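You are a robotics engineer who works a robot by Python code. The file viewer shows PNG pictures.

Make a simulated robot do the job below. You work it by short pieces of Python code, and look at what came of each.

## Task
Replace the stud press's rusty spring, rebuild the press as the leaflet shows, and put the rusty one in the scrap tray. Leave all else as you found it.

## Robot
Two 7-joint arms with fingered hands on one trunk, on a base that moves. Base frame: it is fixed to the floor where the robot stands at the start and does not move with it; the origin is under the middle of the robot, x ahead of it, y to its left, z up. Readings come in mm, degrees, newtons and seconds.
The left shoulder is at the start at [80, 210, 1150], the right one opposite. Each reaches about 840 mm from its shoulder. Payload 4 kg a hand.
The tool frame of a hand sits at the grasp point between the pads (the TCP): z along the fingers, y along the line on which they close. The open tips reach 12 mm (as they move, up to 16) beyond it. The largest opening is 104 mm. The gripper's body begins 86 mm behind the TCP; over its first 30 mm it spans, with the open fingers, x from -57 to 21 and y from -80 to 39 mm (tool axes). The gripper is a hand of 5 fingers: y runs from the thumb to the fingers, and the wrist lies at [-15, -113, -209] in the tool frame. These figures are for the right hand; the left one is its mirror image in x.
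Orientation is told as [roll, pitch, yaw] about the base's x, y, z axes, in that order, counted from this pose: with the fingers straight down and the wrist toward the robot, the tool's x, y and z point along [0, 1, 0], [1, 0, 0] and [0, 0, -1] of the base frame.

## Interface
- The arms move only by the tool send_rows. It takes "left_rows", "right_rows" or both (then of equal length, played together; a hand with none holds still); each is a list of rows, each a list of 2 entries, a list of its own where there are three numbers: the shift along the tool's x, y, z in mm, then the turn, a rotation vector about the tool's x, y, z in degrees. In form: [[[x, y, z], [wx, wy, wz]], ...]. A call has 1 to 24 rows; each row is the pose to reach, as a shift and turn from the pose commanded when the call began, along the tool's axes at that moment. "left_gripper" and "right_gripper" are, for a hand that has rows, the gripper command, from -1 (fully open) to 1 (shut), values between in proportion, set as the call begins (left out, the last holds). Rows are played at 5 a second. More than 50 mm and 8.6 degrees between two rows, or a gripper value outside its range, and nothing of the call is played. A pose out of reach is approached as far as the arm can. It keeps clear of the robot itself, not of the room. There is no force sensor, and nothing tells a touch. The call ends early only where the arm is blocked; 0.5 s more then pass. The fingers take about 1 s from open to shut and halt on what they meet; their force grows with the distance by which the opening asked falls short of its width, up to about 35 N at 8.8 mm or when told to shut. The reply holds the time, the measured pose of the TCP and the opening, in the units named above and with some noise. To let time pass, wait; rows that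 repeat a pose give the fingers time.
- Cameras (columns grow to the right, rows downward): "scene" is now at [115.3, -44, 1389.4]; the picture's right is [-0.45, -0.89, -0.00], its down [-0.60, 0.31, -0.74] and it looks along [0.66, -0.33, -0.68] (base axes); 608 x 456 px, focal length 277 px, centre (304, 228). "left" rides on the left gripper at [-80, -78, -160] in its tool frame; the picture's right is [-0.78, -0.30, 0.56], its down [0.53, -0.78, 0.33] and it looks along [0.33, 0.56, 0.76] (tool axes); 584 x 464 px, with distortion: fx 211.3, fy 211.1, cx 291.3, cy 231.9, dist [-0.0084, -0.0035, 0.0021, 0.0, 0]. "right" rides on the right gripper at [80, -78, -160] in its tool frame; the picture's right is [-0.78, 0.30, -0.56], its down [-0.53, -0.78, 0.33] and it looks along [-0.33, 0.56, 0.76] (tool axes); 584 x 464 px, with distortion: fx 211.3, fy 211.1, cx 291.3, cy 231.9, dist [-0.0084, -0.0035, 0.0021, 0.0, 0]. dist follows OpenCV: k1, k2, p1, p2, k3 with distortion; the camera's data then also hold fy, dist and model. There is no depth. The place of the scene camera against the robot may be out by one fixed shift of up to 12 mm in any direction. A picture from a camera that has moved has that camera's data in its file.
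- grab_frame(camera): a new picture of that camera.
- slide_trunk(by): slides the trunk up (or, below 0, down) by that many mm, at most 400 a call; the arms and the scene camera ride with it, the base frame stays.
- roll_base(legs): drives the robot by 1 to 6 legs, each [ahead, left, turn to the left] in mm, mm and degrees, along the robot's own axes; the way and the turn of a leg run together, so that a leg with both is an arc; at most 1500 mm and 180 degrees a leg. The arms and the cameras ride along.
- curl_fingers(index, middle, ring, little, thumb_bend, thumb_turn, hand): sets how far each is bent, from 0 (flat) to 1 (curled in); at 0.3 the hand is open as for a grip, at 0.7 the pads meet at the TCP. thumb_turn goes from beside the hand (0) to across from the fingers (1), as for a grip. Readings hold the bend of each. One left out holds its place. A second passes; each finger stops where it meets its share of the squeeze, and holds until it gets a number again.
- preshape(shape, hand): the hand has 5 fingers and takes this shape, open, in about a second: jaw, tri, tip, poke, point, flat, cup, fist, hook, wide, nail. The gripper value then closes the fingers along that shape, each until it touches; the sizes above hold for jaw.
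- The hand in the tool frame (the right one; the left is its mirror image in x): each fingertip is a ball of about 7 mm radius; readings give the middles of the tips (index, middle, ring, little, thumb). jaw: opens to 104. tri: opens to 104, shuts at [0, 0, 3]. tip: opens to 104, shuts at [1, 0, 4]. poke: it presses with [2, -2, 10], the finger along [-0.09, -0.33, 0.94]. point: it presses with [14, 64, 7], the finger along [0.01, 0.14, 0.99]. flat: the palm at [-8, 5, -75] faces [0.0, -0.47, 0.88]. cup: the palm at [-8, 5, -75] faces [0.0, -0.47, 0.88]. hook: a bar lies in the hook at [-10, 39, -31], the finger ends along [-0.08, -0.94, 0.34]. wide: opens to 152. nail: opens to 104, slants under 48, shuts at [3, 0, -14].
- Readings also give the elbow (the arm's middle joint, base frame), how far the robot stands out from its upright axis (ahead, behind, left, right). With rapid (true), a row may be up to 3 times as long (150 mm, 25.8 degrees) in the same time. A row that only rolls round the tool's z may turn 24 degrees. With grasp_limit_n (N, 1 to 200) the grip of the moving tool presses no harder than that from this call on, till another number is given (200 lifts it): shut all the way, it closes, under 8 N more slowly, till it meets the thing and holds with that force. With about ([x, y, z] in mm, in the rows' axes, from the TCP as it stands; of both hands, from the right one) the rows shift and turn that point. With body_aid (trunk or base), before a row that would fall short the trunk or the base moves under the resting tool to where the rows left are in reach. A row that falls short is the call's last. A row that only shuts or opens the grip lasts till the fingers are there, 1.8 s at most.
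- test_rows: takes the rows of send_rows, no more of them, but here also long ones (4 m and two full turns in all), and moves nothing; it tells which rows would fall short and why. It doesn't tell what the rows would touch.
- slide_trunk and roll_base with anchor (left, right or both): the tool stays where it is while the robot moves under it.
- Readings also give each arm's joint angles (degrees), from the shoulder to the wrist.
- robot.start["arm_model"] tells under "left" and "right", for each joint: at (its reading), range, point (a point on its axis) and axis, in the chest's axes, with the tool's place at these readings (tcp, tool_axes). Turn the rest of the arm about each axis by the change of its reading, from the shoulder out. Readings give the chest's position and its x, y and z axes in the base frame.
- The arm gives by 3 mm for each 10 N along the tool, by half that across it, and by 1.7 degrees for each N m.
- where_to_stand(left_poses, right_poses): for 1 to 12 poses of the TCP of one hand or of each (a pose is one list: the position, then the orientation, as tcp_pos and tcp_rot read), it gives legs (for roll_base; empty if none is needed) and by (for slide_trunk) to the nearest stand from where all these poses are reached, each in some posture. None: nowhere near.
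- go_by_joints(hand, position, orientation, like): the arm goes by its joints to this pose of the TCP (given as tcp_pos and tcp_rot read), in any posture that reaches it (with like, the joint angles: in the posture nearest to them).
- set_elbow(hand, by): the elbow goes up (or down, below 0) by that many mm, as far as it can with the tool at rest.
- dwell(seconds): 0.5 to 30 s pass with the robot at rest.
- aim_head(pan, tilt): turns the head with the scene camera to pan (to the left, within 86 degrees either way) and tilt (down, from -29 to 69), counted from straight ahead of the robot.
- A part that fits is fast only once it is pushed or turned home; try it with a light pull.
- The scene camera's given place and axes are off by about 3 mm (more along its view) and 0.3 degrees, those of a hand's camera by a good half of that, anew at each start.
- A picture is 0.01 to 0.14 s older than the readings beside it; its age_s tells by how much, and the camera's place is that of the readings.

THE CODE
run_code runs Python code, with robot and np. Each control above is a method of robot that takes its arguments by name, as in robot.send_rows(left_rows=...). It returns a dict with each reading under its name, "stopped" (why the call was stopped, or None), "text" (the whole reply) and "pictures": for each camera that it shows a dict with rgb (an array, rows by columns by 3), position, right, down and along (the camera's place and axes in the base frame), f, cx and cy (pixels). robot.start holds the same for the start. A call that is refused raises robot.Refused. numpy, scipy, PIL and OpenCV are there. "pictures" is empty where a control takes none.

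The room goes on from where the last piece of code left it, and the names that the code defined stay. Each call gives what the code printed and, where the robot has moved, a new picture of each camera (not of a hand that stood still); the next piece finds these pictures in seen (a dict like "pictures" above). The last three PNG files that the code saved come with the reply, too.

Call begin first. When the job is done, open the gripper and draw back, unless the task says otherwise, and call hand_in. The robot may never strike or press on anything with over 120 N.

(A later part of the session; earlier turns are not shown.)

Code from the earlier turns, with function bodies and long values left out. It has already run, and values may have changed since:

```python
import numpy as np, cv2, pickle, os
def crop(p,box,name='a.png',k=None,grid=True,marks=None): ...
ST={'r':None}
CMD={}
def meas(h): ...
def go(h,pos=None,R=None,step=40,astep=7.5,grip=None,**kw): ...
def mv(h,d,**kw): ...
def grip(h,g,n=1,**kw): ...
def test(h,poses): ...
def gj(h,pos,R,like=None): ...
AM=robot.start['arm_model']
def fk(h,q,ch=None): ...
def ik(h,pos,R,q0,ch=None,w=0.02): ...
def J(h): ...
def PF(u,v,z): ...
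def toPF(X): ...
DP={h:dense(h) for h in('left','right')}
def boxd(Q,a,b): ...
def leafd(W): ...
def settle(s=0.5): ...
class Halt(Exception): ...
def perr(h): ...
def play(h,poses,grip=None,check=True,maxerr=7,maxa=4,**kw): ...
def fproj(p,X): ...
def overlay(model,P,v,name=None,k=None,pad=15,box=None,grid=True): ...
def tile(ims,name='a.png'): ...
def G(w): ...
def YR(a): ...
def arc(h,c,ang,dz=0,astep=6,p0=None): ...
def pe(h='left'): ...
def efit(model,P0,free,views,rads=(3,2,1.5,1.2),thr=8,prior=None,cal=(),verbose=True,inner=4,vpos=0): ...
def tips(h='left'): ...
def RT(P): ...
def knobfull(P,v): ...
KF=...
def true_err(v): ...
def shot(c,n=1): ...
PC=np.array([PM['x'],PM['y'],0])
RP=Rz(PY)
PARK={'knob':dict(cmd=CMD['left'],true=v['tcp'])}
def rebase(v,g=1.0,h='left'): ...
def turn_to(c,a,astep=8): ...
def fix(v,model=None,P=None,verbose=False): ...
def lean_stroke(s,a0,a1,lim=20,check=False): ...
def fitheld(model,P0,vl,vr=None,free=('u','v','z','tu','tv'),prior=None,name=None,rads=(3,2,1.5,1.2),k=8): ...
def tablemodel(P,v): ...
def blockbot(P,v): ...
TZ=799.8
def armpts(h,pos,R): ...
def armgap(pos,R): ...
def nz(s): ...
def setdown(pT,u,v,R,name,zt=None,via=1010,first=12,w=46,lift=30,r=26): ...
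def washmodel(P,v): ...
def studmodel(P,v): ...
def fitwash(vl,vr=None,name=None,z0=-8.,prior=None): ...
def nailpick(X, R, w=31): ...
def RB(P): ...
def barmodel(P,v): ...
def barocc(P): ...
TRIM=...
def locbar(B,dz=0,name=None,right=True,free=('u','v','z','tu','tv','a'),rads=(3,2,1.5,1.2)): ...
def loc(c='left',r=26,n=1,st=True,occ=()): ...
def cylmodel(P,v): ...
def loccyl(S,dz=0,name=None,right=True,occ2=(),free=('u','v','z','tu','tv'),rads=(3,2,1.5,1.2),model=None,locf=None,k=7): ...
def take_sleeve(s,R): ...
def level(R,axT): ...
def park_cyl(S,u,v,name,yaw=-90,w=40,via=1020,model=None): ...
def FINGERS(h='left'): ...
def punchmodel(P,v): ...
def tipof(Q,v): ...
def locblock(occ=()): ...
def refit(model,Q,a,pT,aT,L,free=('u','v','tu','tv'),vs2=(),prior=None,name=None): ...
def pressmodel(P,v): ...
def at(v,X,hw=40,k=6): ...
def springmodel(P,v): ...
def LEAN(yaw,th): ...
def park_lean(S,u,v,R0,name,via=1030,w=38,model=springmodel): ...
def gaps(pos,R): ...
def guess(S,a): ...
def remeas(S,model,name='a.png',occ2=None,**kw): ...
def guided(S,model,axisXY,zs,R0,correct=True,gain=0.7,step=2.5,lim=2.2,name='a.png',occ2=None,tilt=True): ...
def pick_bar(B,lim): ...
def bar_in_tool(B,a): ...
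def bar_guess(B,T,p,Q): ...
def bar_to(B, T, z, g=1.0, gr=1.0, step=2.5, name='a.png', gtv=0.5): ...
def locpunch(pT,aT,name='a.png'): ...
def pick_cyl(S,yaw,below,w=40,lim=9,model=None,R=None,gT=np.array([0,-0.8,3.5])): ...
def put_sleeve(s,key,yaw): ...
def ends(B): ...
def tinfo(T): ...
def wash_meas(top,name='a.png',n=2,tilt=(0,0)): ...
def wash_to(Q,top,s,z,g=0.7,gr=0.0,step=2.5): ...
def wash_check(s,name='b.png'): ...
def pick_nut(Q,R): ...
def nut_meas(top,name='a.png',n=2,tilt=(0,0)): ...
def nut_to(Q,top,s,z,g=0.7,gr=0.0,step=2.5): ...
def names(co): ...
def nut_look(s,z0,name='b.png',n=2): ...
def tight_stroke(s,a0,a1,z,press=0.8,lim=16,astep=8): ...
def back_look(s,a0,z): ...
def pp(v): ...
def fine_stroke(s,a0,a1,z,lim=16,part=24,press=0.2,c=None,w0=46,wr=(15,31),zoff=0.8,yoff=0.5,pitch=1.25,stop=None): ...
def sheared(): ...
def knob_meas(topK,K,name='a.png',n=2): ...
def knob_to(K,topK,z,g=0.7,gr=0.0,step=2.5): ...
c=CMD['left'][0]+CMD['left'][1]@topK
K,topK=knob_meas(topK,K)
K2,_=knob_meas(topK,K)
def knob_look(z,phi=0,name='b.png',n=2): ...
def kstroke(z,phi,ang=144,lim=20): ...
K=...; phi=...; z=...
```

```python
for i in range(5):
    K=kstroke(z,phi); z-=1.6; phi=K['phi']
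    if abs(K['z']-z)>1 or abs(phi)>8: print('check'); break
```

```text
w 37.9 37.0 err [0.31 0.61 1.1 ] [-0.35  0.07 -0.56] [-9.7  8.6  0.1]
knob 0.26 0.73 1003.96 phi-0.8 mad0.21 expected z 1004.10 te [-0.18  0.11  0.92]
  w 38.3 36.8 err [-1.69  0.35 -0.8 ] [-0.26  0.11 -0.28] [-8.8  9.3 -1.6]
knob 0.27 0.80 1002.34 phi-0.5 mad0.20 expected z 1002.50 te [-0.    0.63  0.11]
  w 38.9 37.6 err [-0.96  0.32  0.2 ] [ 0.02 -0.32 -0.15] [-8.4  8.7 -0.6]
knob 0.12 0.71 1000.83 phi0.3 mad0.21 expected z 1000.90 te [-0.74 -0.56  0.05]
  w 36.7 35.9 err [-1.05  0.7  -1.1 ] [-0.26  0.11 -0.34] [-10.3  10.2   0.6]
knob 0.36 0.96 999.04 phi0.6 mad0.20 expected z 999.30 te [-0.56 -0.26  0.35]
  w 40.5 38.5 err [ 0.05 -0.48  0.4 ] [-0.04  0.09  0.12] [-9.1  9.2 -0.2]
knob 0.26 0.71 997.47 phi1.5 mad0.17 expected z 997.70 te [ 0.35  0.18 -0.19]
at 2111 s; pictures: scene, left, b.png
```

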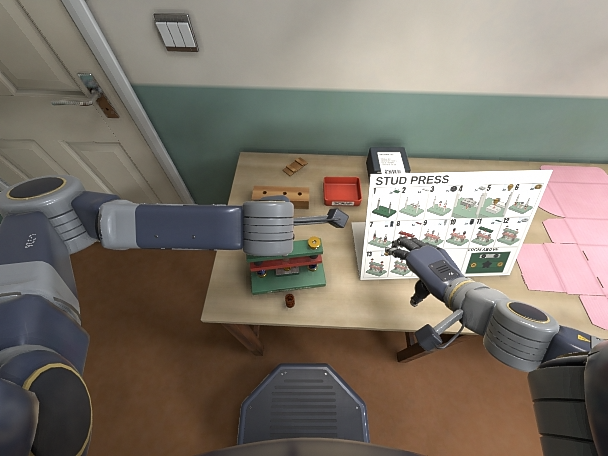

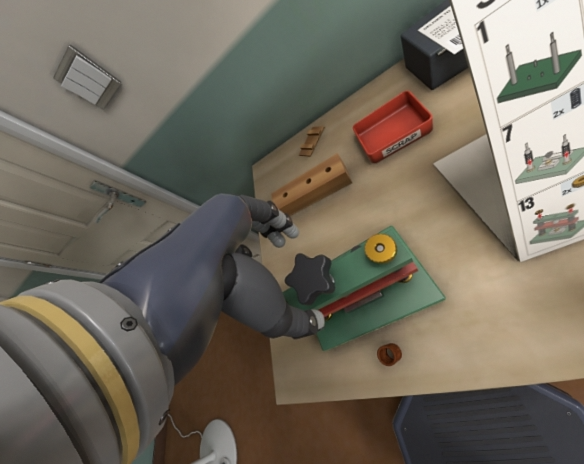

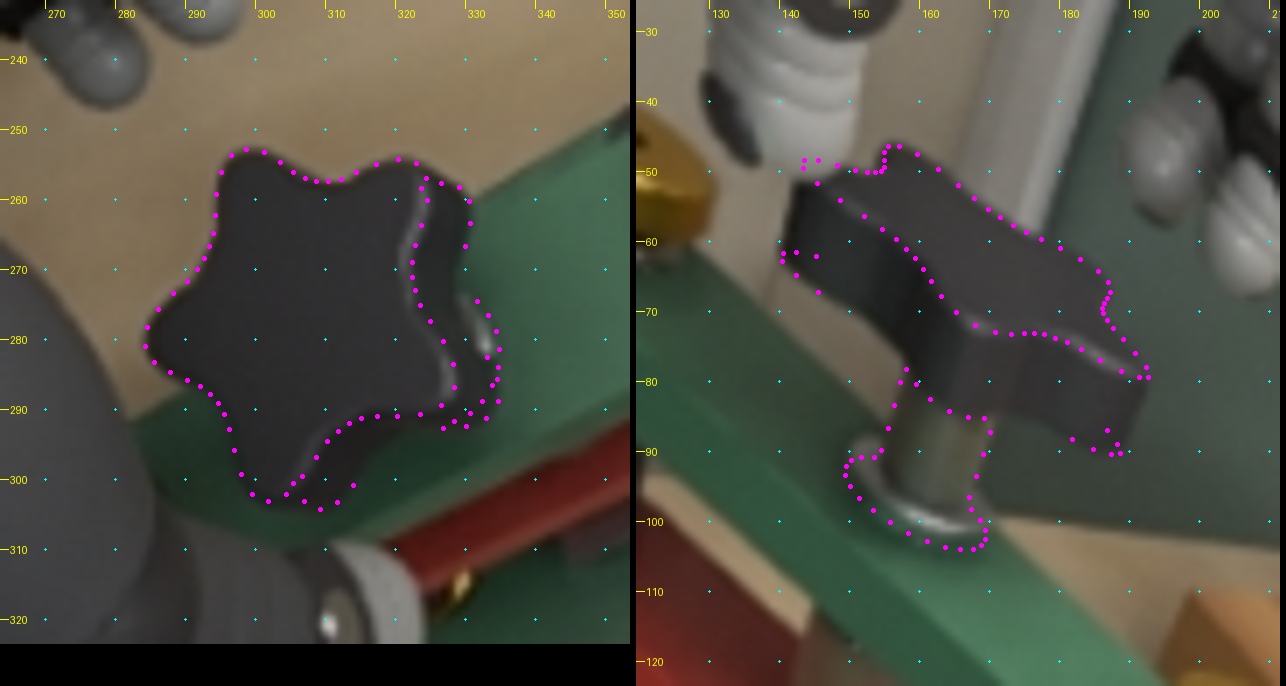

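```python
def kfine(z,phi,ang,part,lim=20,ymax=0.5):
    R=YR(phi); c=PF(0,0.3,0)
    go('left',PF(0,0.3,z+20),R); go('left',PF(0,0.3,z-6)+R@[0,-0.3,0],R,step=10); settle()
    grip('left',1,n=2,grasp_limit_n=lim); w=ST['r']['left_grip_width']
    if not 33<w<44: raise Halt('width %.1f'%w)
    b=pp(shot('right')); tot=0
    for i in range(int(round(ang/part))):
        play('left',arc('left',c,-part,dz=-part*4/360,astep=4),maxa=8); tot+=part; q=pp(shot('right'))-b; t=tips(); e=pe(); ye=perr('left')[1][2]
        print('  %d w %.1f yawerr %.2f pe %s tips %s press %s'%(tot,ST['r']['left_grip_width'],ye,e,t[[0,1,4],:2].ravel(),np.round(q,2)))
        if abs(q[2])>0.8 or ye>ymax or np.hypot(*e[:2])>3 or abs(t[4,0])>4.5 or ST['r']['left_grip_width']>w+3: print('stop'); break
    return tot
def kback(z,ph):
    grip('left',G(70),n=2); mv('left',[0,0,26],step=13); turn_to(CMD['left'][0],0,astep=16)
    K,v=knob_look(z,(ph+36)%72-36); rebase(v,.4); return K
z=997.5; tot=kfine(z,phi,144,12); K=kback(z-tot/90,phi-tot)
```

```text
12 w 38.9 yawerr -0.33 pe [-0.9  -0.6   0.43] tips [ -8.7  26.5  10.8  28.6  -0.1 -28.3] press [-0.06 -0.15 -0.03]
  24 w 37.1 yawerr -0.33 pe [0.11 0.2  0.77] tips [ -8.7  26.5   9.1  28.   -1.  -27.3] press [ 0.01 -0.01  0.01]
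  36 w 37.1 yawerr -0.43 pe [-0.07 -0.1   0.8 ] tips [ -9.7  25.5   9.1  28.   -0.3 -27.8] press [-0.23 -0.13 -0.05]
  48 w 36.8 yawerr -0.13 pe [-0.38 -0.31  0.73] tips [ -9.7  25.5   9.1  28.   -0.3 -27.8] press [-0.06 -0.15 -0.02]
  60 w 36.7 yawerr -0.13 pe [-0.47 -0.16  0.67] tips [ -8.3  26.3  10.2  26.6  -0.3 -27.8] press [-0.19 -0.11 -0.04]
  72 w 36.7 yawerr -0.03 pe [-0.59  0.11  0.8 ] tips [ -8.3  26.3  10.2  26.6  -0.5 -27.9] press [-0.09  0.19 -0.01]
  84 w 36.3 yawerr -0.13 pe [0.   0.35 1.33] tips [-10.2  24.9   8.9  27.6  -0.7 -28.7] press [-0.28 -0.11  0.02]
  96 w 36.2 yawerr -0.13 pe [-0.13  0.64  1.27] tips [-10.2  24.9   8.9  27.6  -0.7 -28.7] press [-0.01  0.16  0.03]
  108 w 36.8 yawerr -0.23 pe [-0.11  0.77  1.3 ] tips [ -9.6  25.5   8.9  27.6  -0.4 -27. ] press [-0.1   0.23 -0.01]
  120 w 37.5 yawerr -0.23 pe [0.1  0.96 1.33] tips [ -9.6  25.5   8.9  27.6  -0.4 -27. ] press [-0.1   0.1   0.02]
  132 w 36.9 yawerr -0.33 pe [0.05 1.   1.47] tips [ -9.6  25.5   8.9  27.6   0.2 -26.7] press [-0.15  0.19 -0.01]
  144 w 36.9 yawerr -0.03 pe [-1.3   2.69  0.2 ] tips [ -9.6  25.5   8.9  27.6   0.2 -26.7] press [-0.02  0.03  0.01]
knob 0.28 0.69 995.98 phi1.7 mad0.17 expected z 995.90 te [0.75 0.98 1.09]
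at 2133 s; pictures: scene, b.png
```

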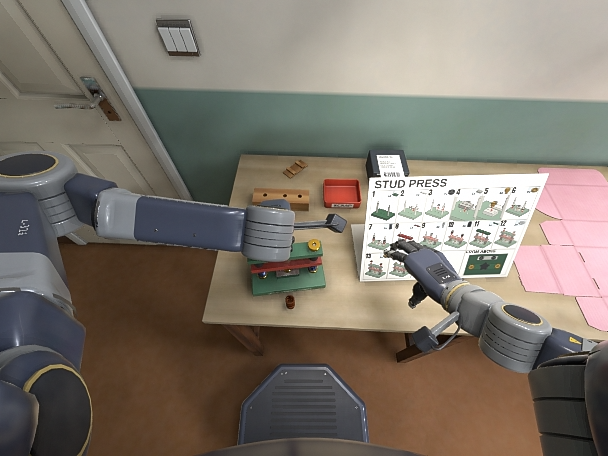

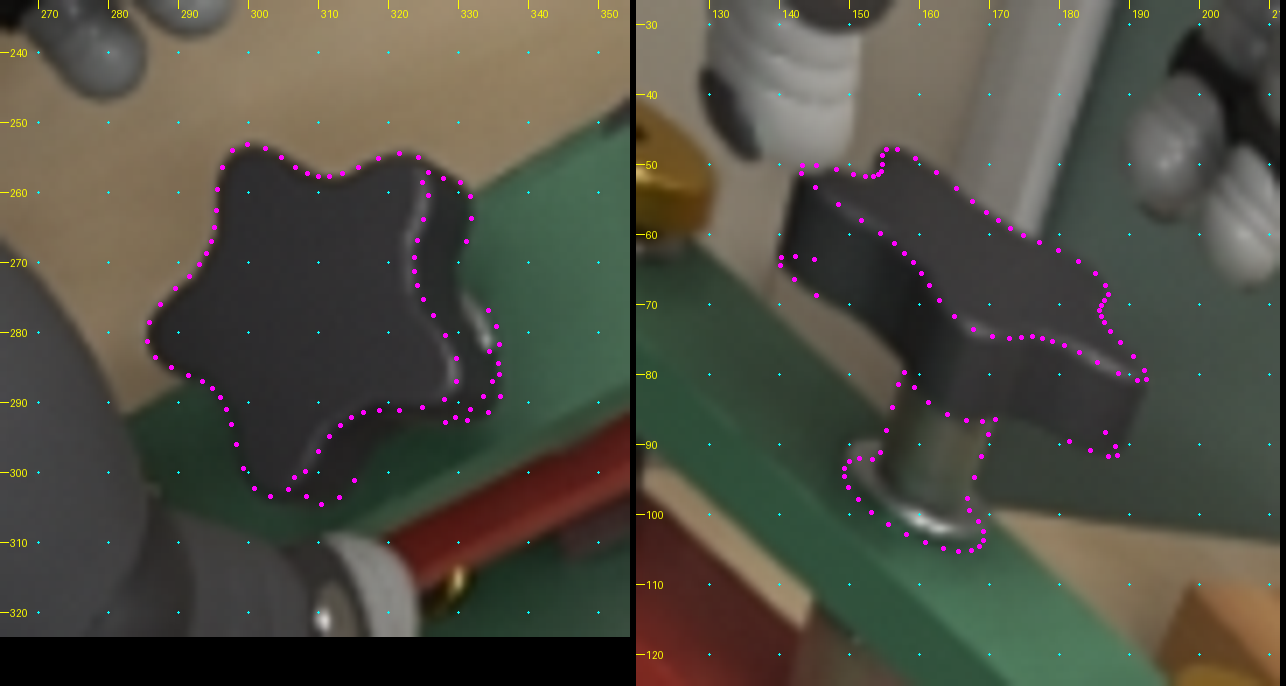

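```python
z=995.95; phi=K['phi']; tot=kfine(z,phi,144,4,lim=22,ymax=0.6)
```

```text
4 w 36.6 yawerr -0.18 pe [ 0.51 -0.44  0.49] tips [ -9.5  25.7   8.9  27.6  -0.8 -28. ] press [ 0.03 -0.01 -0.01]
  8 w 36.2 yawerr 0.02 pe [ 0.56 -0.65  0.74] tips [ -8.5  25.6   8.9  27.6  -0.8 -28. ] press [ 0.01 -0.23 -0.  ]
  12 w 36.7 yawerr -0.18 pe [ 0.28 -0.84  0.68] tips [ -8.5  25.6   8.9  27.6  -0.3 -28.6] press [-0.02 -0.17 -0.02]
  16 w 36.4 yawerr -0.28 pe [ 0.52 -1.01  0.73] tips [ -9.1  24.6   8.9  27.6  -0.1 -29. ] press [-0.02 -0.1  -0.  ]
  20 w 36.8 yawerr 0.02 pe [ 0.37 -0.86  0.67] tips [ -9.5  25.3   8.   26.7  -0.4 -28.1] press [-0.01 -0.01  0.  ]
  24 w 36.6 yawerr -0.38 pe [-0.11 -0.16 -0.48] tips [ -9.6  24.8   8.8  27.2  -0.4 -28.1] press [-0.53 -0.    0.01]
  28 w 36.6 yawerr -0.18 pe [-0.19 -0.3  -0.64] tips [ -9.6  24.8   8.8  27.2  -0.4 -28.1] press [0.4  0.11 0.05]
  32 w 36.5 yawerr -0.08 pe [-0.25 -0.13 -0.49] tips [ -9.6  24.8   8.8  27.2  -0.4 -28.1] press [0.44 0.28 0.02]
  36 w 36.0 yawerr -0.08 pe [-0.36 -0.17 -0.55] tips [ -9.6  24.8   8.8  27.2  -0.4 -28.1] press [0.4  0.27 0.01]
  40 w 36.6 yawerr -0.08 pe [-0.44 -0.3  -0.51] tips [ -9.6  24.8   8.8  27.2   0.1 -29.3] press [0.47 0.24 0.01]
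  44 w 36.4 yawerr -0.08 pe [-0.24 -0.37 -0.46] tips [ -9.6  24.8   8.8  27.2   0.1 -29.3] press [0.38 0.33 0.02]
  48 w 35.9 yawerr -0.28 pe [-0.57 -0.36 -0.52] tips [ -9.6  24.8   8.8  27.2  -0.1 -28. ] press [0.43 0.29 0.04]
  52 w 35.9 yawerr 0.12 pe [-0.49 -0.35 -0.47] tips [ -9.6  24.8   8.8  27.2  -1.  -27.6] press [ 0.38  0.26 -0.01]
  56 w 35.9 yawerr -0.18 pe [-0.23 -0.2  -0.43] tips [ -9.6  24.8   9.   26.5  -0.9 -29.2] press [0.41 0.24 0.01]
  60 w 36.0 yawerr -0.18 pe [-0.37 -0.13 -0.38] tips [ -9.6  24.8   8.7  26.6  -0.9 -29.2] press [0.38 0.23 0.04]
  64 w 36.1 yawerr 0.02 pe [-0.32 -0.44 -0.34] tips [ -9.6  24.8   8.6  26.   -0.9 -29.2] press [ 0.32  0.35 -0.01]
  68 w 35.6 yawerr 0.42 pe [-0.29 -0.23 -0.19] tips [ -9.6  24.8   8.6  26.   -0.9 -29.2] press [0.3  0.24 0.02]
  72 w 35.6 yawerr 0.22 pe [-0.21 -0.21 -0.25] tips [ -9.6  24.8   8.6  26.   -2.2 -28.7] press [1.84 1.67 0.13]
  76 w 35.6 yawerr 0.42 pe [-0.52 -0.29 -0.11] tips [ -9.6  24.8   9.1  26.5  -1.7 -28.6] press [1.85 1.76 0.12]
  80 w 35.6 yawerr 0.22 pe [-0.37 -0.15 -0.16] tips [ -9.6  24.8   9.1  26.5  -1.7 -28.6] press [1.82 1.65 0.14]
  84 w 35.9 yawerr 0.52 pe [ 1.18 -0.3   0.38] tips [ -8.4  25.7  10.7  25.6  -3.4 -28.8] press [1.9  1.55 0.11]
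  88 w 35.6 yawerr 1.22 pe [ 1.41 -0.04  0.43] tips [ -7.8  25.9  10.7  25.6  -5.2 -27.4] press [ 0.74  0.37 -0.02]
stop
at 2152 s; pictures: scene, left
```

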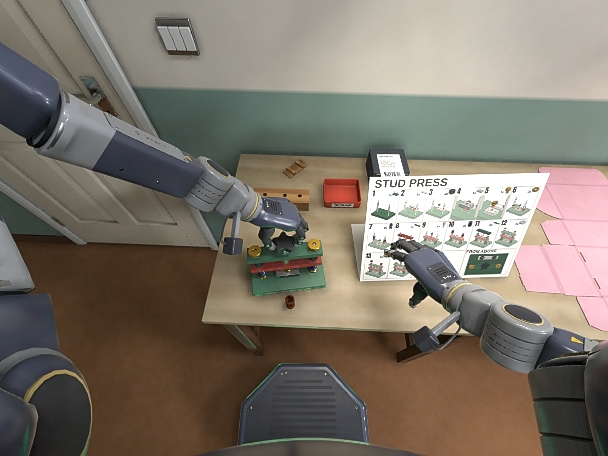

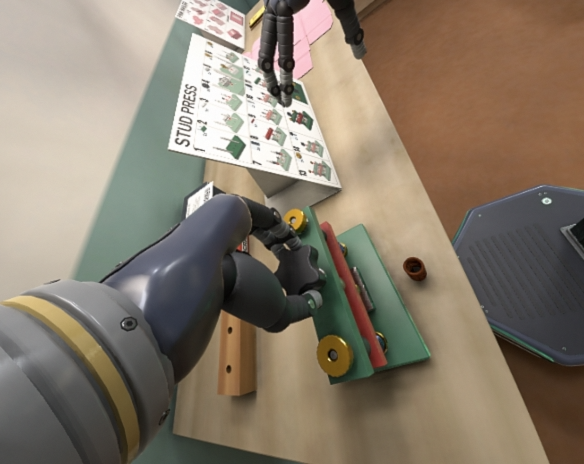

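```python
grip('left',G(70),n=2); print(pe(),perr('left')[1]); K=kback(995.1,phi-76); print(pp(shot('right')),pp(shot('left')))
```

```text
[-0.16 -1.23  1.63] [-0.03 -0.2  -0.28]
Traceback (most recent call last):
  File "code166", line 1, in <module>
    grip('left',G(70),n=2); print(pe(),perr('left')[1]); K=kback(995.1,phi-76); print(pp(shot('right')),pp(shot('left')))
                                                           ~~~~~^^^^^^^^^^^^^^
  File "code164", line 13, in kback
    grip('left',G(70),n=2); mv('left',[0,0,26],step=13); turn_to(CMD['left'][0],0,astep=16)
                                                         ~~~~~~~^^^^^^^^^^^^^^^^^^^^^^^^^^^
  File "code58", line 6, in turn_to
    if abs(d)>0.01: play('left',arc('left',c,d,astep=astep))
                    ~~~~^^^^^^^^^^^^^^^^^^^^^^^^^^^^^^^^^^^^
Halt: not moved; test: left hand would fall short: row 4, 5, 6 (row 4: joint 5, 7 at its end (1 is at the shoulder); short by 1.0 mm and 15.0 degrees; another posture of the arm reaches the last pose; with body_aid the robot looks for a place from which the rows are in reach)
at 2157 s; pictures: scene, left
```

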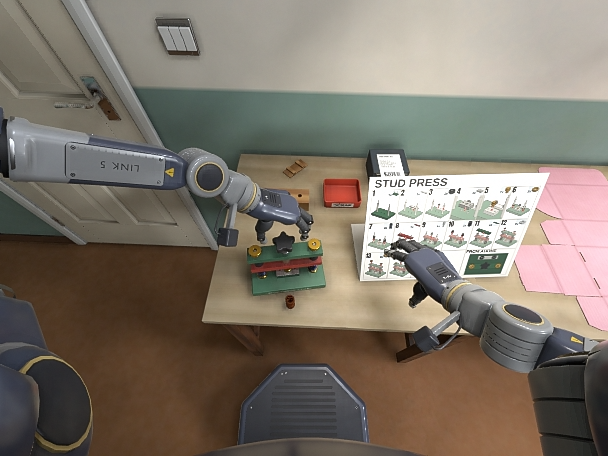

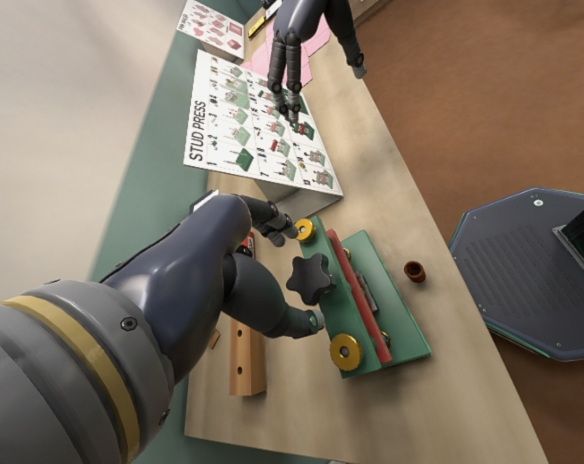

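```python
K,v=knob_look(995.1,-4); print(pp(shot('right')),pp(shot('left')))
print(ST['r']['text'])
print({j:AM['left'][j] if isinstance(AM['left'],dict) and j!='joints' else None for j in []}); print(str(robot.start['arm_model']['left'])[:1500])
```

```text
knob -0.05 0.66 995.39 phi-1.0 mad0.19 expected z 995.10 te [-0.16 -1.18  0.12]
[0.52 1.39 0.22] [ 0.3   0.66 -0.06]
t: 2157.4
left_tcp_pos: [613.5, -402.3, 1016.0]
left_tcp_rot: [0.2, -0.2, -99.7]
left_grip_width: 72.0
left_shape: tri
left_bend: [0.43, 0.43, 0.95, 0.96, 0.42, 0.99]
left_fingertips: [[-9.0, 41.9, 3.7], [8.9, 42.3, 4.4], [25.4, -7.4, -55.9], [36.1, -9.1, -62.3], [0.5, -42.8, 2.9]]
left_joint angles: [34.1, 102.5, -123.3, 102.3, -55.1, 21.7, 139.7]
left_elbow: [632.7, -48.9, 1399.4]
right_tcp_pos: [450.4, -611.5, 985.2]
right_tcp_rot: [-0.2, -16.1, 0.0]
right_grip_width: 103.7
right_shape: jaw
right_bend: [0.3, 0.3, 0.3, 0.3, 0.3, 0.97]
right_fingertips: [[5.5, 57.8, 2.6], [-10.7, 59.1, 3.7], [-27.3, 59.0, 0.0], [-42.9, 56.9, -19.0], [0.1, -59.2, 2.7]]
right_joint angles: [101.4, 75.8, -143.0, 131.8, -16.7, -27.7, 71.4]
right_elbow: [45.5, -767.7, 1266.7]
trunk travel left (down, up): [-699.0, 141.0]
robot x, y, heading: [206.3, -298.8, -20.2]
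stands out: [482.0, 270.0, 461.0, 572.0]
chest position: [210.0, -302.2, 1323.0]
chest axes: [[0.9377, -0.3475, -0.0018], [0.3475, 0.9377, 0.0006], [0.0015, -0.0011, 1.0]]
head pan, tilt: [0.0, 58.0]
{}
{'at': [-28.68, 72.04, -5.06, 70.68, -14.47, -109.71, 22.7], 'range': [[-107.0, 107.0], [-66.0, 124.0], [-147.0, 147.0], [2.0, 147.0], [-164.0, 164.0], [-115.0, 115.0], [-172.0, 172.0]], 'point': [[77.3, 212.0, 69.9], [77.5, 211.9, -0.1], [152.7, 170.8, -27.6], [323.6, 79.3, -110.8], [356.2, 51.7, -22.5], [455.9, -22.1, 139.5], [498.2, -22.2, 83.7]], 'axis': [[-0.0022, 0.0017, 1.0], [-0.48, -0.8773, 0.0004], [-0.8352, 0.4571, 0.3057], [-0.5018, -0.861, -0.0836], [-0.4886, 0.3618, -0.7939], [-0.3074, -0.923, -0.2314], [-0.6039, 0.0013, 0.797]], 'slides': [False, False, False, False, False, False, False], 'tcp': [569.9, -37.5, -69.4], 'tool_axes': [[-0.0001, 1.0, -0.0017], [1.0, 0.0001, 0.0027], [0.0027, -0.0017, -1.0]]}
at 2157 s; pictures: scene, b.png
```

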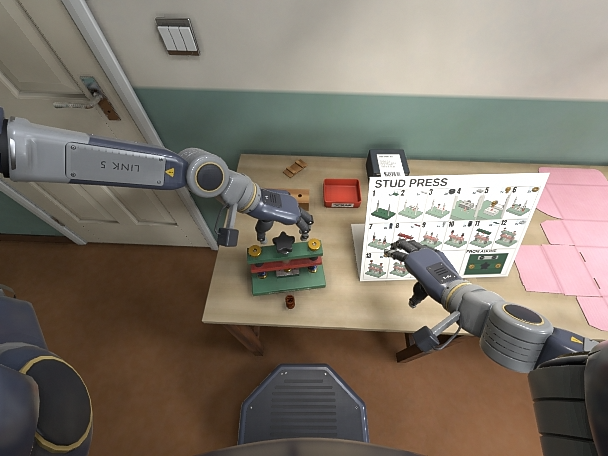

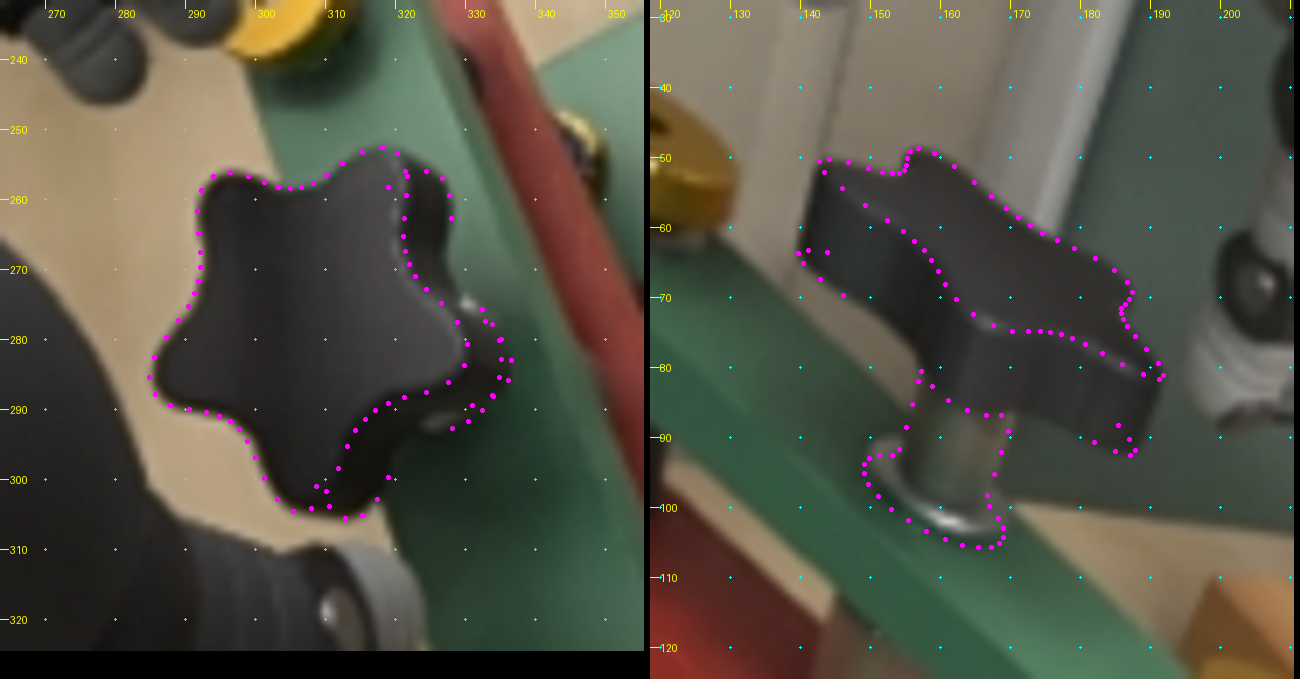

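```python
go('left',PF(0,0,1080)); go('left',PF(0,110,1120),YR(-87))
print(J('left'),ST['r']['left_elbow'])
print(PARK['rusty'])
```

```text
[ 64.1 100.1 -95.8 107.8 -55.2  53.6 131.9] [553.2, 86.5, 1375.4]
{'cmd': (array([ 529.13, -380.65,  837.75]), array([[ 0.42,  0.88, -0.21],
       [ 0.8 , -0.47, -0.36],
       [-0.42, -0.02, -0.91]])), 'true': (array([ 529.21, -380.09,  839.12]), array([[ 0.43,  0.88, -0.21],
       [ 0.8 , -0.48, -0.37],
       [-0.42, -0.01, -0.91]])), 'pT': array([14.5 ,  0.64, 36.75]), 'tgt': array([ 527.91, -382.6 ,  799.8 ]), 'pos': {'u': np.float64(-87.27543699751358), 'v': np.float64(0.7879666758100616), 'z': 849.8, 'r': 11.45, 't': 50, 'tu': 0, 'tv': 0, 'mad': 0.13826835675573357, 'n': 75, 'bot': array([ 628.03, -336.38,  973.16]), 'botT': array([14.13, -0.51, 37.35]), 'axT': array([-0.4 ,  0.01, -0.91])}}
at 2160 s; pictures: scene, left
```

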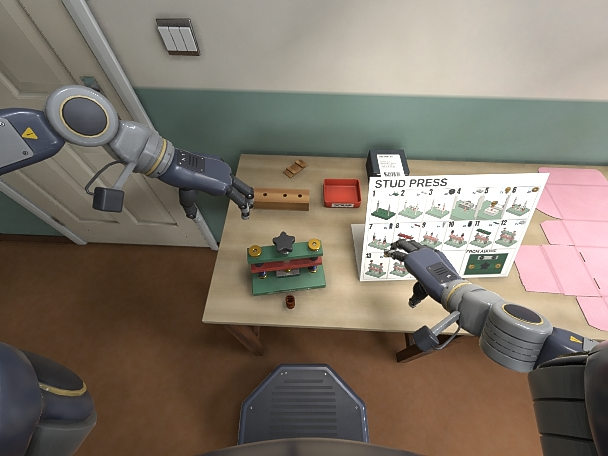

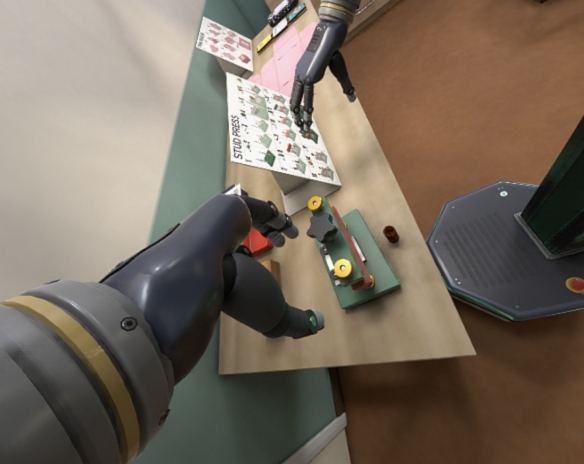

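```python
def gaps2(pos,R):
    W=armpts('left',pos,R); Q=toPF(W); up=Q[Q[:,2]>pos[2]+25]
    return dict(leaf=round(leafd(W)),frame=round(boxd(Q,[-18,-92,800],[18,92,968])),knob=round(boxd(Q,[-26,-26,950],[26,26,996])),base=round(boxd(Q,[-53,-100,800],[66,100,824])),table=round(W[:,2].min()-TZ),block=round(boxd(Q,[213,-95,800],[300,85,845])),right=round(armgap(pos,R)))
print(DP['left'].shape,DP['left'].min(0),DP['left'].max(0))
gT=np.array([0,-0.8,3.5])
for yaw in (-90,-70,-50,-30):
    for th in (-15,0,15,25):
        R=LEAN(yaw,th); p=PF(-87.3,0.8,850-12)-R@gT; print(yaw,th,gaps2(p,R))
q0=J('left'); print(q0)
for pos,R in ((PF(-20,130,1130),YR(-87)),(PF(-20,130,1130),YR(-50))):
    for seed in ([64,100,-96,108,125,-53,-48],[10,80,-50,110,60,-80,-10]):
        q,e=ik('left',pos,R,np.array(seed,float)); print(np.round(q),e)
        W=[fk('left',q0+(q-q0)*t) for t in np.linspace(0,1,9)]
        print(np.round([toPF(w[0]) for w in W]).tolist()); print([min(gaps2(w[0],w[1]).values()) for w in W])
```

```text
(742, 3) [-110. -165. -260.] [65. 74. 11.]
-90 -15 {'leaf': 122, 'frame': 0, 'knob': 0, 'base': 0, 'table': 16, 'block': 228, 'right': 145}
-90 0 {'leaf': 123, 'frame': 6, 'knob': 1, 'base': 6, 'table': 31, 'block': 242, 'right': 143}
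-90 15 {'leaf': 123, 'frame': 11, 'knob': 28, 'base': 16, 'table': 25, 'block': 242, 'right': 138}
-90 25 {'leaf': 124, 'frame': 14, 'knob': 45, 'base': 21, 'table': 21, 'block': 245, 'right': 139}
-70 -15 {'leaf': 127, 'frame': 0, 'knob': 0, 'base': 0, 'table': 16, 'block': 210, 'right': 147}
-70 0 {'leaf': 126, 'frame': 0, 'knob': 0, 'base': 6, 'table': 31, 'block': 220, 'right': 143}
-70 15 {'leaf': 125, 'frame': 0, 'knob': 17, 'base': 11, 'table': 25, 'block': 220, 'right': 141}
-70 25 {'leaf': 124, 'frame': 0, 'knob': 32, 'base': 10, 'table': 21, 'block': 223, 'right': 143}
-50 -15 {'leaf': 126, 'frame': 0, 'knob': 0, 'base': 0, 'table': 16, 'block': 201, 'right': 158}
-50 0 {'leaf': 126, 'frame': 0, 'knob': 0, 'base': 6, 'table': 31, 'block': 208, 'right': 140}
-50 15 {'leaf': 126, 'frame': 0, 'knob': 10, 'base': 3, 'table': 25, 'block': 208, 'right': 129}
-50 25 {'leaf': 125, 'frame': 0, 'knob': 17, 'base': 0, 'table': 21, 'block': 210, 'right': 108}
-30 -15 {'leaf': 139, 'frame': 0, 'knob': 1, 'base': 0, 'table': 16, 'block': 203, 'right': 152}
-30 0 {'leaf': 139, 'frame': 0, 'knob': 1, 'base': 6, 'table': 31, 'block': 207, 'right': 113}
-30 15 {'leaf': 133, 'frame': 0, 'knob': 7, 'base': 1, 'table': 25, 'block': 207, 'right': 100}
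-30 25 {'leaf': 124, 'frame': 0, 'knob': 6, 'base': 0, 'table': 21, 'block': 208, 'right': 72}
[ 64.1 100.1 -95.8 107.8 -55.2  53.6 131.9]
[ 70. 101. -94. 111. 126. -55. -50.] 0.0012052673519545203
[[-1.0, 110.0, 1121.0], [13.0, 46.0, 1177.0], [54.0, 19.0, 1234.0], [107.0, 29.0, 1268.0], [150.0, 66.0, 1263.0], [161.0, 106.0, 1224.0], [130.0, 134.0, 1172.0], [64.0, 141.0, 1135.0], [-20.0, 130.0, 1130.0]]
[115, 162, 188, 222, 239, 231, 200, 139, 127]
[  53.   50.  -49.  111.   84. -107.  -36.] 0.010945090160802307
[[-1.0, 110.0, 1121.0], [38.0, 13.0, 1211.0], [94.0, -12.0, 1311.0], [157.0, 25.0, 1366.0], [203.0, 82.0, 1351.0], [206.0, 121.0, 1283.0], [159.0, 131.0, 1205.0], [75.0, 126.0, 1150.0], [-20.0, 130.0, 1130.0]]
[115, 172, 255, 289, 294, 284, 220, 163, 127]
[  73.  123. -103.  127.  109.  -24.    3.] 0.04186573831144339
[[-1.0, 110.0, 1121.0], [-14.0, 60.0, 1162.0], [-8.0, 27.0, 1203.0], [13.0, 13.0, 1234.0], [41.0, 19.0, 1245.0], [62.0, 42.0, 1233.0], [62.0, 73.0, 1201.0], [35.0, 105.0, 1162.0], [-20.0, 130.0, 1130.0]]
[115, 157, 173, 190, 198, 192, 181, 166, 127]
[  57.   45.  -52.  127.   63. -104.   -2.] 0.011092021646412391
[[-1.0, 110.0, 1121.0], [23.0, 12.0, 1202.0], [62.0, -21.0, 1298.0], [111.0, 2.0, 1361.0], [153.0, 53.0, 1366.0], [166.0, 97.0, 1317.0], [138.0, 120.0, 1243.0], [71.0, 125.0, 1174.0], [-20.0, 130.0, 1130.0]]
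[115, 165, 237, 278, 285, 285, 224, 181, 127]
at 2160 s; pictures: none, as the robot has not moved
```

```python
gj('left',PF(-20,130,1130),YR(-87),like=[70,101,-94,111,126,-55,-50]); print(J('left'),ST['r']['left_elbow'],pe(),perr('left')[1])
for yaw in (-90,-100,-110):
    for th in (15,20,25):
        R=LEAN(yaw,th); p=PF(-87.3,0.8,850-12)-R@gT; print(yaw,th,gaps2(p,R))
```

```text
[ 70.7  96.  -90.5 111.9 121.  -59.3 -46.4] [529.1, 110.7, 1358.7] [-0.06  0.79 -0.2 ] [ 0.03 -0.41  0.09]
-90 15 {'leaf': 123, 'frame': 11, 'knob': 28, 'base': 16, 'table': 25, 'block': 242, 'right': 137}
-90 20 {'leaf': 124, 'frame': 12, 'knob': 36, 'base': 20, 'table': 23, 'block': 243, 'right': 137}
-90 25 {'leaf': 124, 'frame': 14, 'knob': 45, 'base': 21, 'table': 21, 'block': 245, 'right': 137}
-100 15 {'leaf': 115, 'frame': 1, 'knob': 24, 'base': 12, 'table': 25, 'block': 232, 'right': 134}
-100 20 {'leaf': 116, 'frame': 1, 'knob': 31, 'base': 13, 'table': 23, 'block': 233, 'right': 135}
-100 25 {'leaf': 117, 'frame': 3, 'knob': 40, 'base': 15, 'table': 21, 'block': 234, 'right': 137}
-110 15 {'leaf': 111, 'frame': 0, 'knob': 18, 'base': 11, 'table': 25, 'block': 223, 'right': 134}
-110 20 {'leaf': 112, 'frame': 0, 'knob': 25, 'base': 13, 'table': 23, 'block': 224, 'right': 137}
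-110 25 {'leaf': 114, 'frame': 0, 'knob': 33, 'base': 13, 'table': 21, 'block': 225, 'right': 140}
at 2164 s; pictures: scene, left
```

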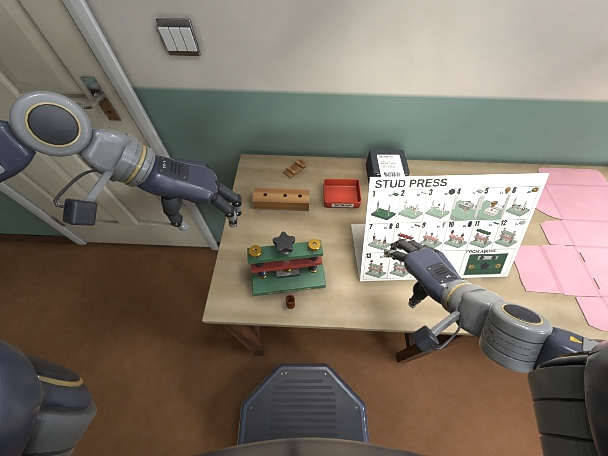

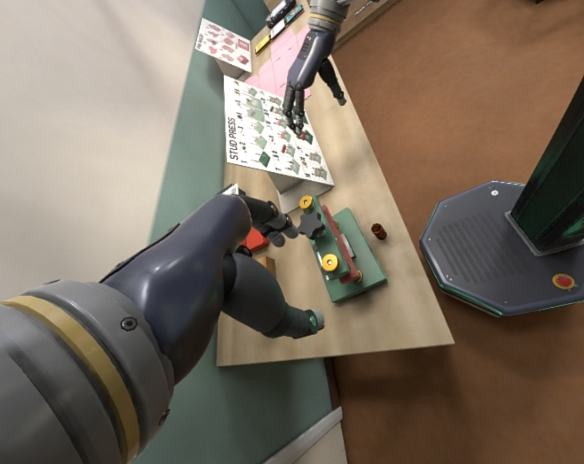

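```python
R=LEAN(-88,20); P=lambda dz,du=0:PF(-87.3+du,0.8,850-13+dz)-R@gT
way=[(P(240,-30),R),(P(160,-30),R),(P(100,-25),R),(P(45,-8),R),(P(0),R)]
for w in way: print(gaps2(*w))
print(test('left',way))
go('left',P(240,-30),R,grip=G(42),step=30); go('left',P(100,-25),step=25); go('left',P(45,-8),step=15)
v=loc(n=3); print(true_err(v)); rebase(v,.7); vr=loc('right',st=False,n=2)
S=efit(springmodel,dict(PARK['rusty']['pos']),['u','v'],[dict(v,mask=TRIM),vr],rads=(3,2,1.5,1.2))
tile([overlay(springmodel,S,x,k=6,pad=30) for x in (v,vr)],'a.png')
```

```text
{'leaf': 199, 'frame': 128, 'knob': 100, 'base': 251, 'table': 262, 'block': 365, 'right': 100}
{'leaf': 170, 'frame': 58, 'knob': 36, 'base': 176, 'table': 182, 'block': 317, 'right': 98}
{'leaf': 149, 'frame': 35, 'knob': 29, 'base': 118, 'table': 122, 'block': 286, 'right': 122}
{'leaf': 131, 'frame': 18, 'knob': 31, 'base': 61, 'table': 67, 'block': 254, 'right': 128}
{'leaf': 125, 'frame': 10, 'knob': 36, 'base': 18, 'table': 22, 'block': 241, 'right': 138}
every row is in reach
left fingertips at the last pose, as now bent (base frame): [[512.0, -422.0, 833.0], [529.0, -426.0, 840.0], [533.0, -377.0, 901.0], [542.0, -376.0, 911.0], [537.0, -341.0, 837.0]]
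[-0.94 -0.13  0.05]
n [14, 3] mad 0.24 u=-87.39(0.23) v=0.04(0.28)
at 2170 s; pictures: scene, left, a.png
```

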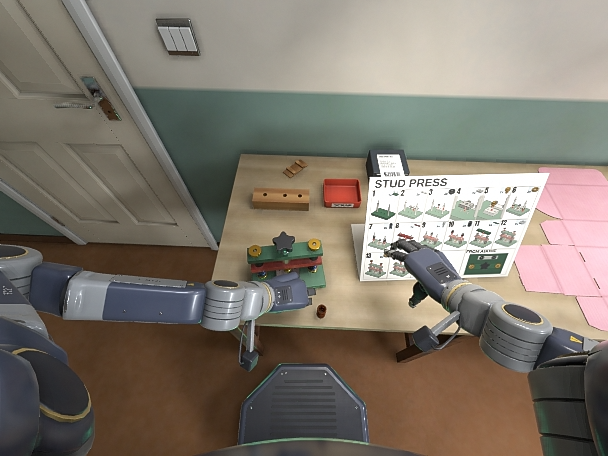

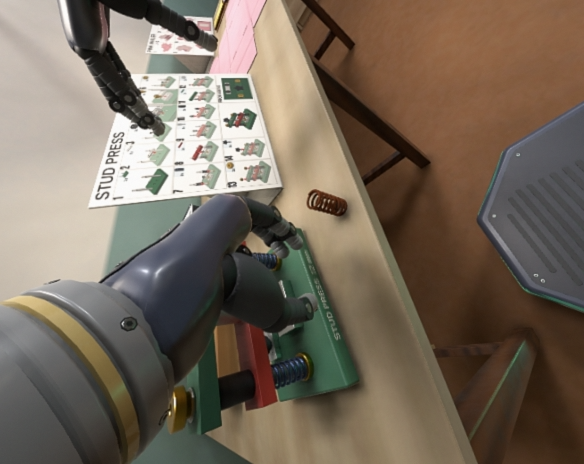

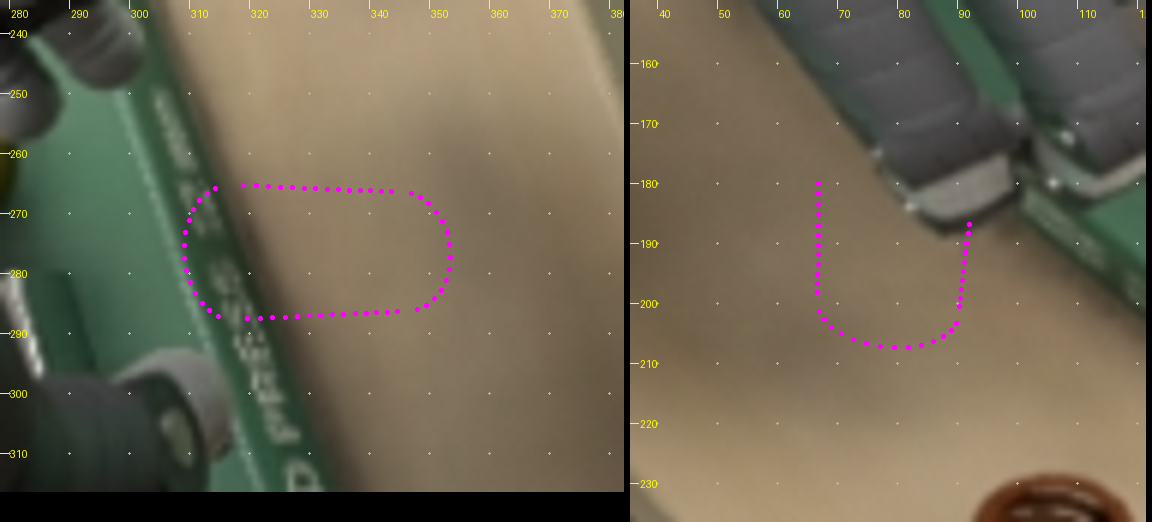

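```python
print(ST['r']['text'])
print(toPF(meas('left')[0]),toPF(CMD['left'][0]))
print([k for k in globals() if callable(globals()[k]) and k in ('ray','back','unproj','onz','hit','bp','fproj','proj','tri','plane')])
sc=shot('scene'); vl=loc(st=False,n=2); vr=loc('right',st=False,n=2)
print(fproj(sc,np.array([PF(-87.3,0.8,825),PF(-115,-75,825)])),fproj(vl,np.array([PF(-87.3,0.8,825),PF(-115,-75,825)])),fproj(vr,np.array([PF(-87.3,0.8,825),PF(-115,-75,825)])))
from PIL import Image
Image.fromarray(vr['rgb'].astype('uint8')).resize((1168,928)).save('a.png')
crop(sc,(230,220,380,340),name='b.png',k=7)
print(pp(vr),pp(vl))
```

```text
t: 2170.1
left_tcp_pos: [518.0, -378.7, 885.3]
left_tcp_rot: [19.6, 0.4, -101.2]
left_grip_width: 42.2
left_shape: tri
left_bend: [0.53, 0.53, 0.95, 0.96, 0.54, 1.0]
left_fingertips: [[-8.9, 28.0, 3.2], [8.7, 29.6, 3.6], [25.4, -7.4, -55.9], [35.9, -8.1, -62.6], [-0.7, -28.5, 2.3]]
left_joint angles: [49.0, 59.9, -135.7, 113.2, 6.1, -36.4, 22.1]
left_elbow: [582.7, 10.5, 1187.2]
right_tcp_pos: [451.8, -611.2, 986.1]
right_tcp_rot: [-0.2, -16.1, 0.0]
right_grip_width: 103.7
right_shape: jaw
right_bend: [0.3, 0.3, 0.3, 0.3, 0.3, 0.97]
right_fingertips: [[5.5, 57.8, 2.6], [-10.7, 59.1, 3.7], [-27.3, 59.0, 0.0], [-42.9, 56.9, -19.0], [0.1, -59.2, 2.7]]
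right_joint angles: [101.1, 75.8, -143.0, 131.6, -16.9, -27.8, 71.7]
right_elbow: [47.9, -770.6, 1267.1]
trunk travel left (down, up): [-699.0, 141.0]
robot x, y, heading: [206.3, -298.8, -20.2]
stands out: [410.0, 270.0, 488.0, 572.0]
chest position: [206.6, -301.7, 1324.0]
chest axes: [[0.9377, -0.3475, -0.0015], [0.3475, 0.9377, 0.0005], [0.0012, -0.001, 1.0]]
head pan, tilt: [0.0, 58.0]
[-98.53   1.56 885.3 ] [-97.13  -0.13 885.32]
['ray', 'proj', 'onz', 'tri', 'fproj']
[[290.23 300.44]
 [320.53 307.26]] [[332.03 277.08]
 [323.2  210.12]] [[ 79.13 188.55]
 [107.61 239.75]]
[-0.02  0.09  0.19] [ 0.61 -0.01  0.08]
at 2170 s; pictures: a.png, b.png
```

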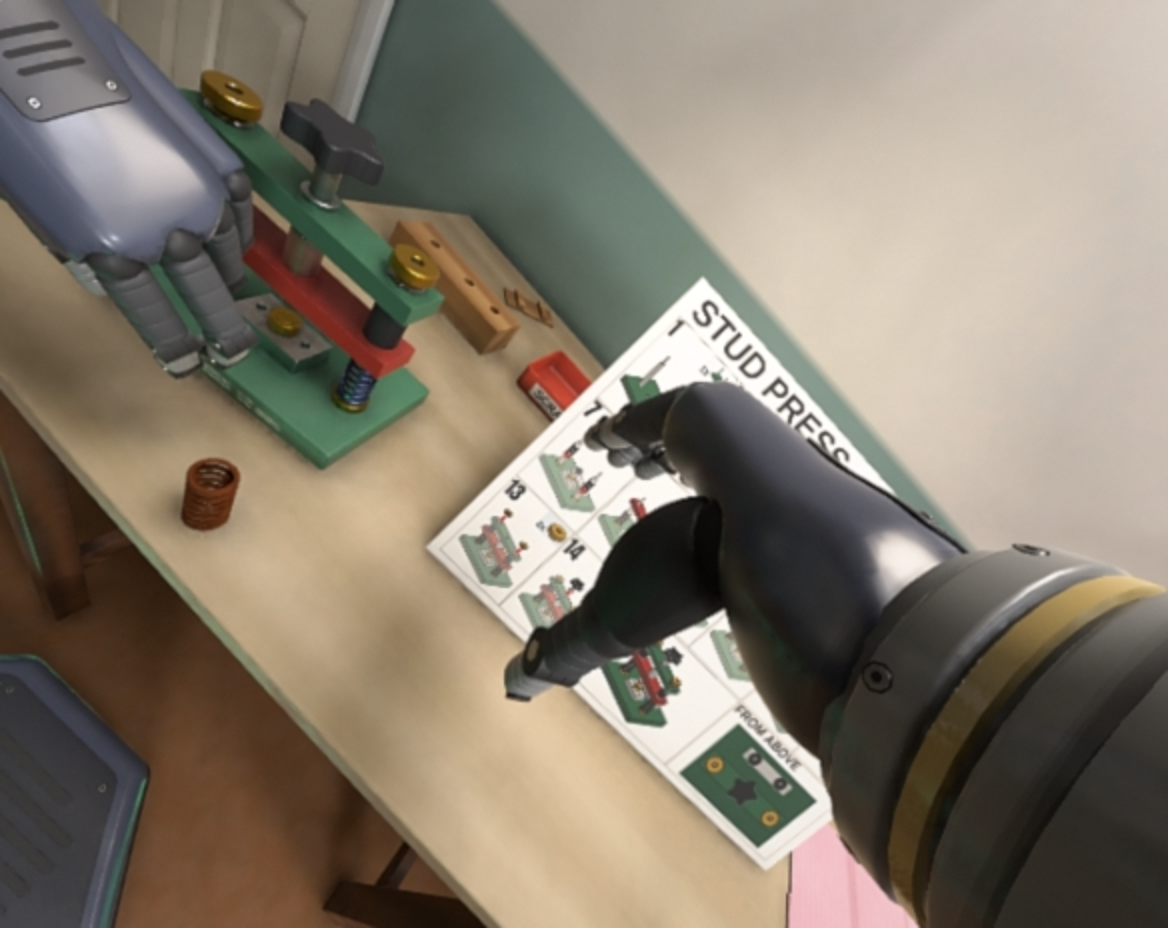

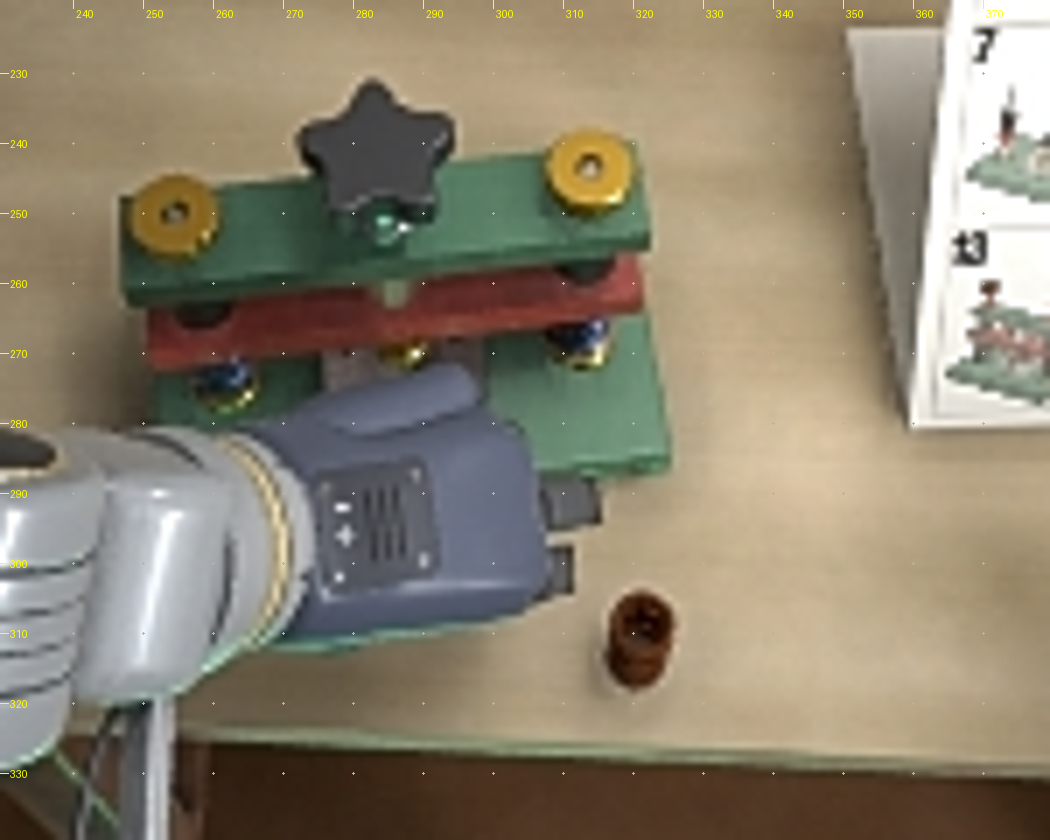

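```python
S=efit(springmodel,dict(PARK['rusty']['pos'],u=-126,v=-77),['u','v'],[dict(vl,mask=TRIM),vr],rads=(6,4,3,2,1.5,1.2))
tile([overlay(springmodel,S,x,k=6,pad=30) for x in (vl,vr)],'a.png')
for yaw,th in ((-88,0),(-70,0),(-88,10)):
    R=LEAN(yaw,th); print(yaw,th,gaps2(PF(S['u'],S['v'],837)-R@gT,R),gaps2(PF(S['u'],S['v'],900)-R@gT,R))
pr,Qr=CMD['right']; print(toPF(pr),leafd(armpts('right',pr,Qr)),leafd(armpts('right',pr+RP@[-70,-70,20],Qr)),test('right',[(pr+RP@[-70,-70,20],Qr)]))
```

```text
n [51, 51] mad 0.33 u=-123.00(0.07) v=-80.18(0.08)
-88 0 {'leaf': 49, 'frame': 42, 'knob': 34, 'base': 13, 'table': 30, 'block': 277, 'right': 78} {'leaf': 71, 'frame': 47, 'knob': 39, 'base': 69, 'table': 93, 'block': 281, 'right': 51}
-70 0 {'leaf': 63, 'frame': 35, 'knob': 50, 'base': 7, 'table': 30, 'block': 258, 'right': 75} {'leaf': 78, 'frame': 37, 'knob': 50, 'base': 69, 'table': 93, 'block': 263, 'right': 58}
-88 10 {'leaf': 52, 'frame': 46, 'knob': 57, 'base': 19, 'table': 26, 'block': 277, 'right': 74} {'leaf': 75, 'frame': 46, 'knob': 48, 'base': 79, 'table': 89, 'block': 283, 'right': 54}
[-112. -240.  985.] 63.42983889716916 125.83795191832911 right hand would fall short: row 1 (row 1: joint 1, 3 at its end (1 is at the shoulder); short by 51.0 mm and 0.0 degrees; another posture of the arm reaches the last pose; with body_aid the robot looks for a place from which the rows are in reach)
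right fingertips at the last pose, as now bent (base frame): [[423.0, -657.0, 1017.0], [424.0, -674.0, 1017.0], [423.0, -691.0, 1021.0], [416.0, -706.0, 1038.0], [310.0, -664.0, 986.0]]
at 2170 s; pictures: scene, a.png
```

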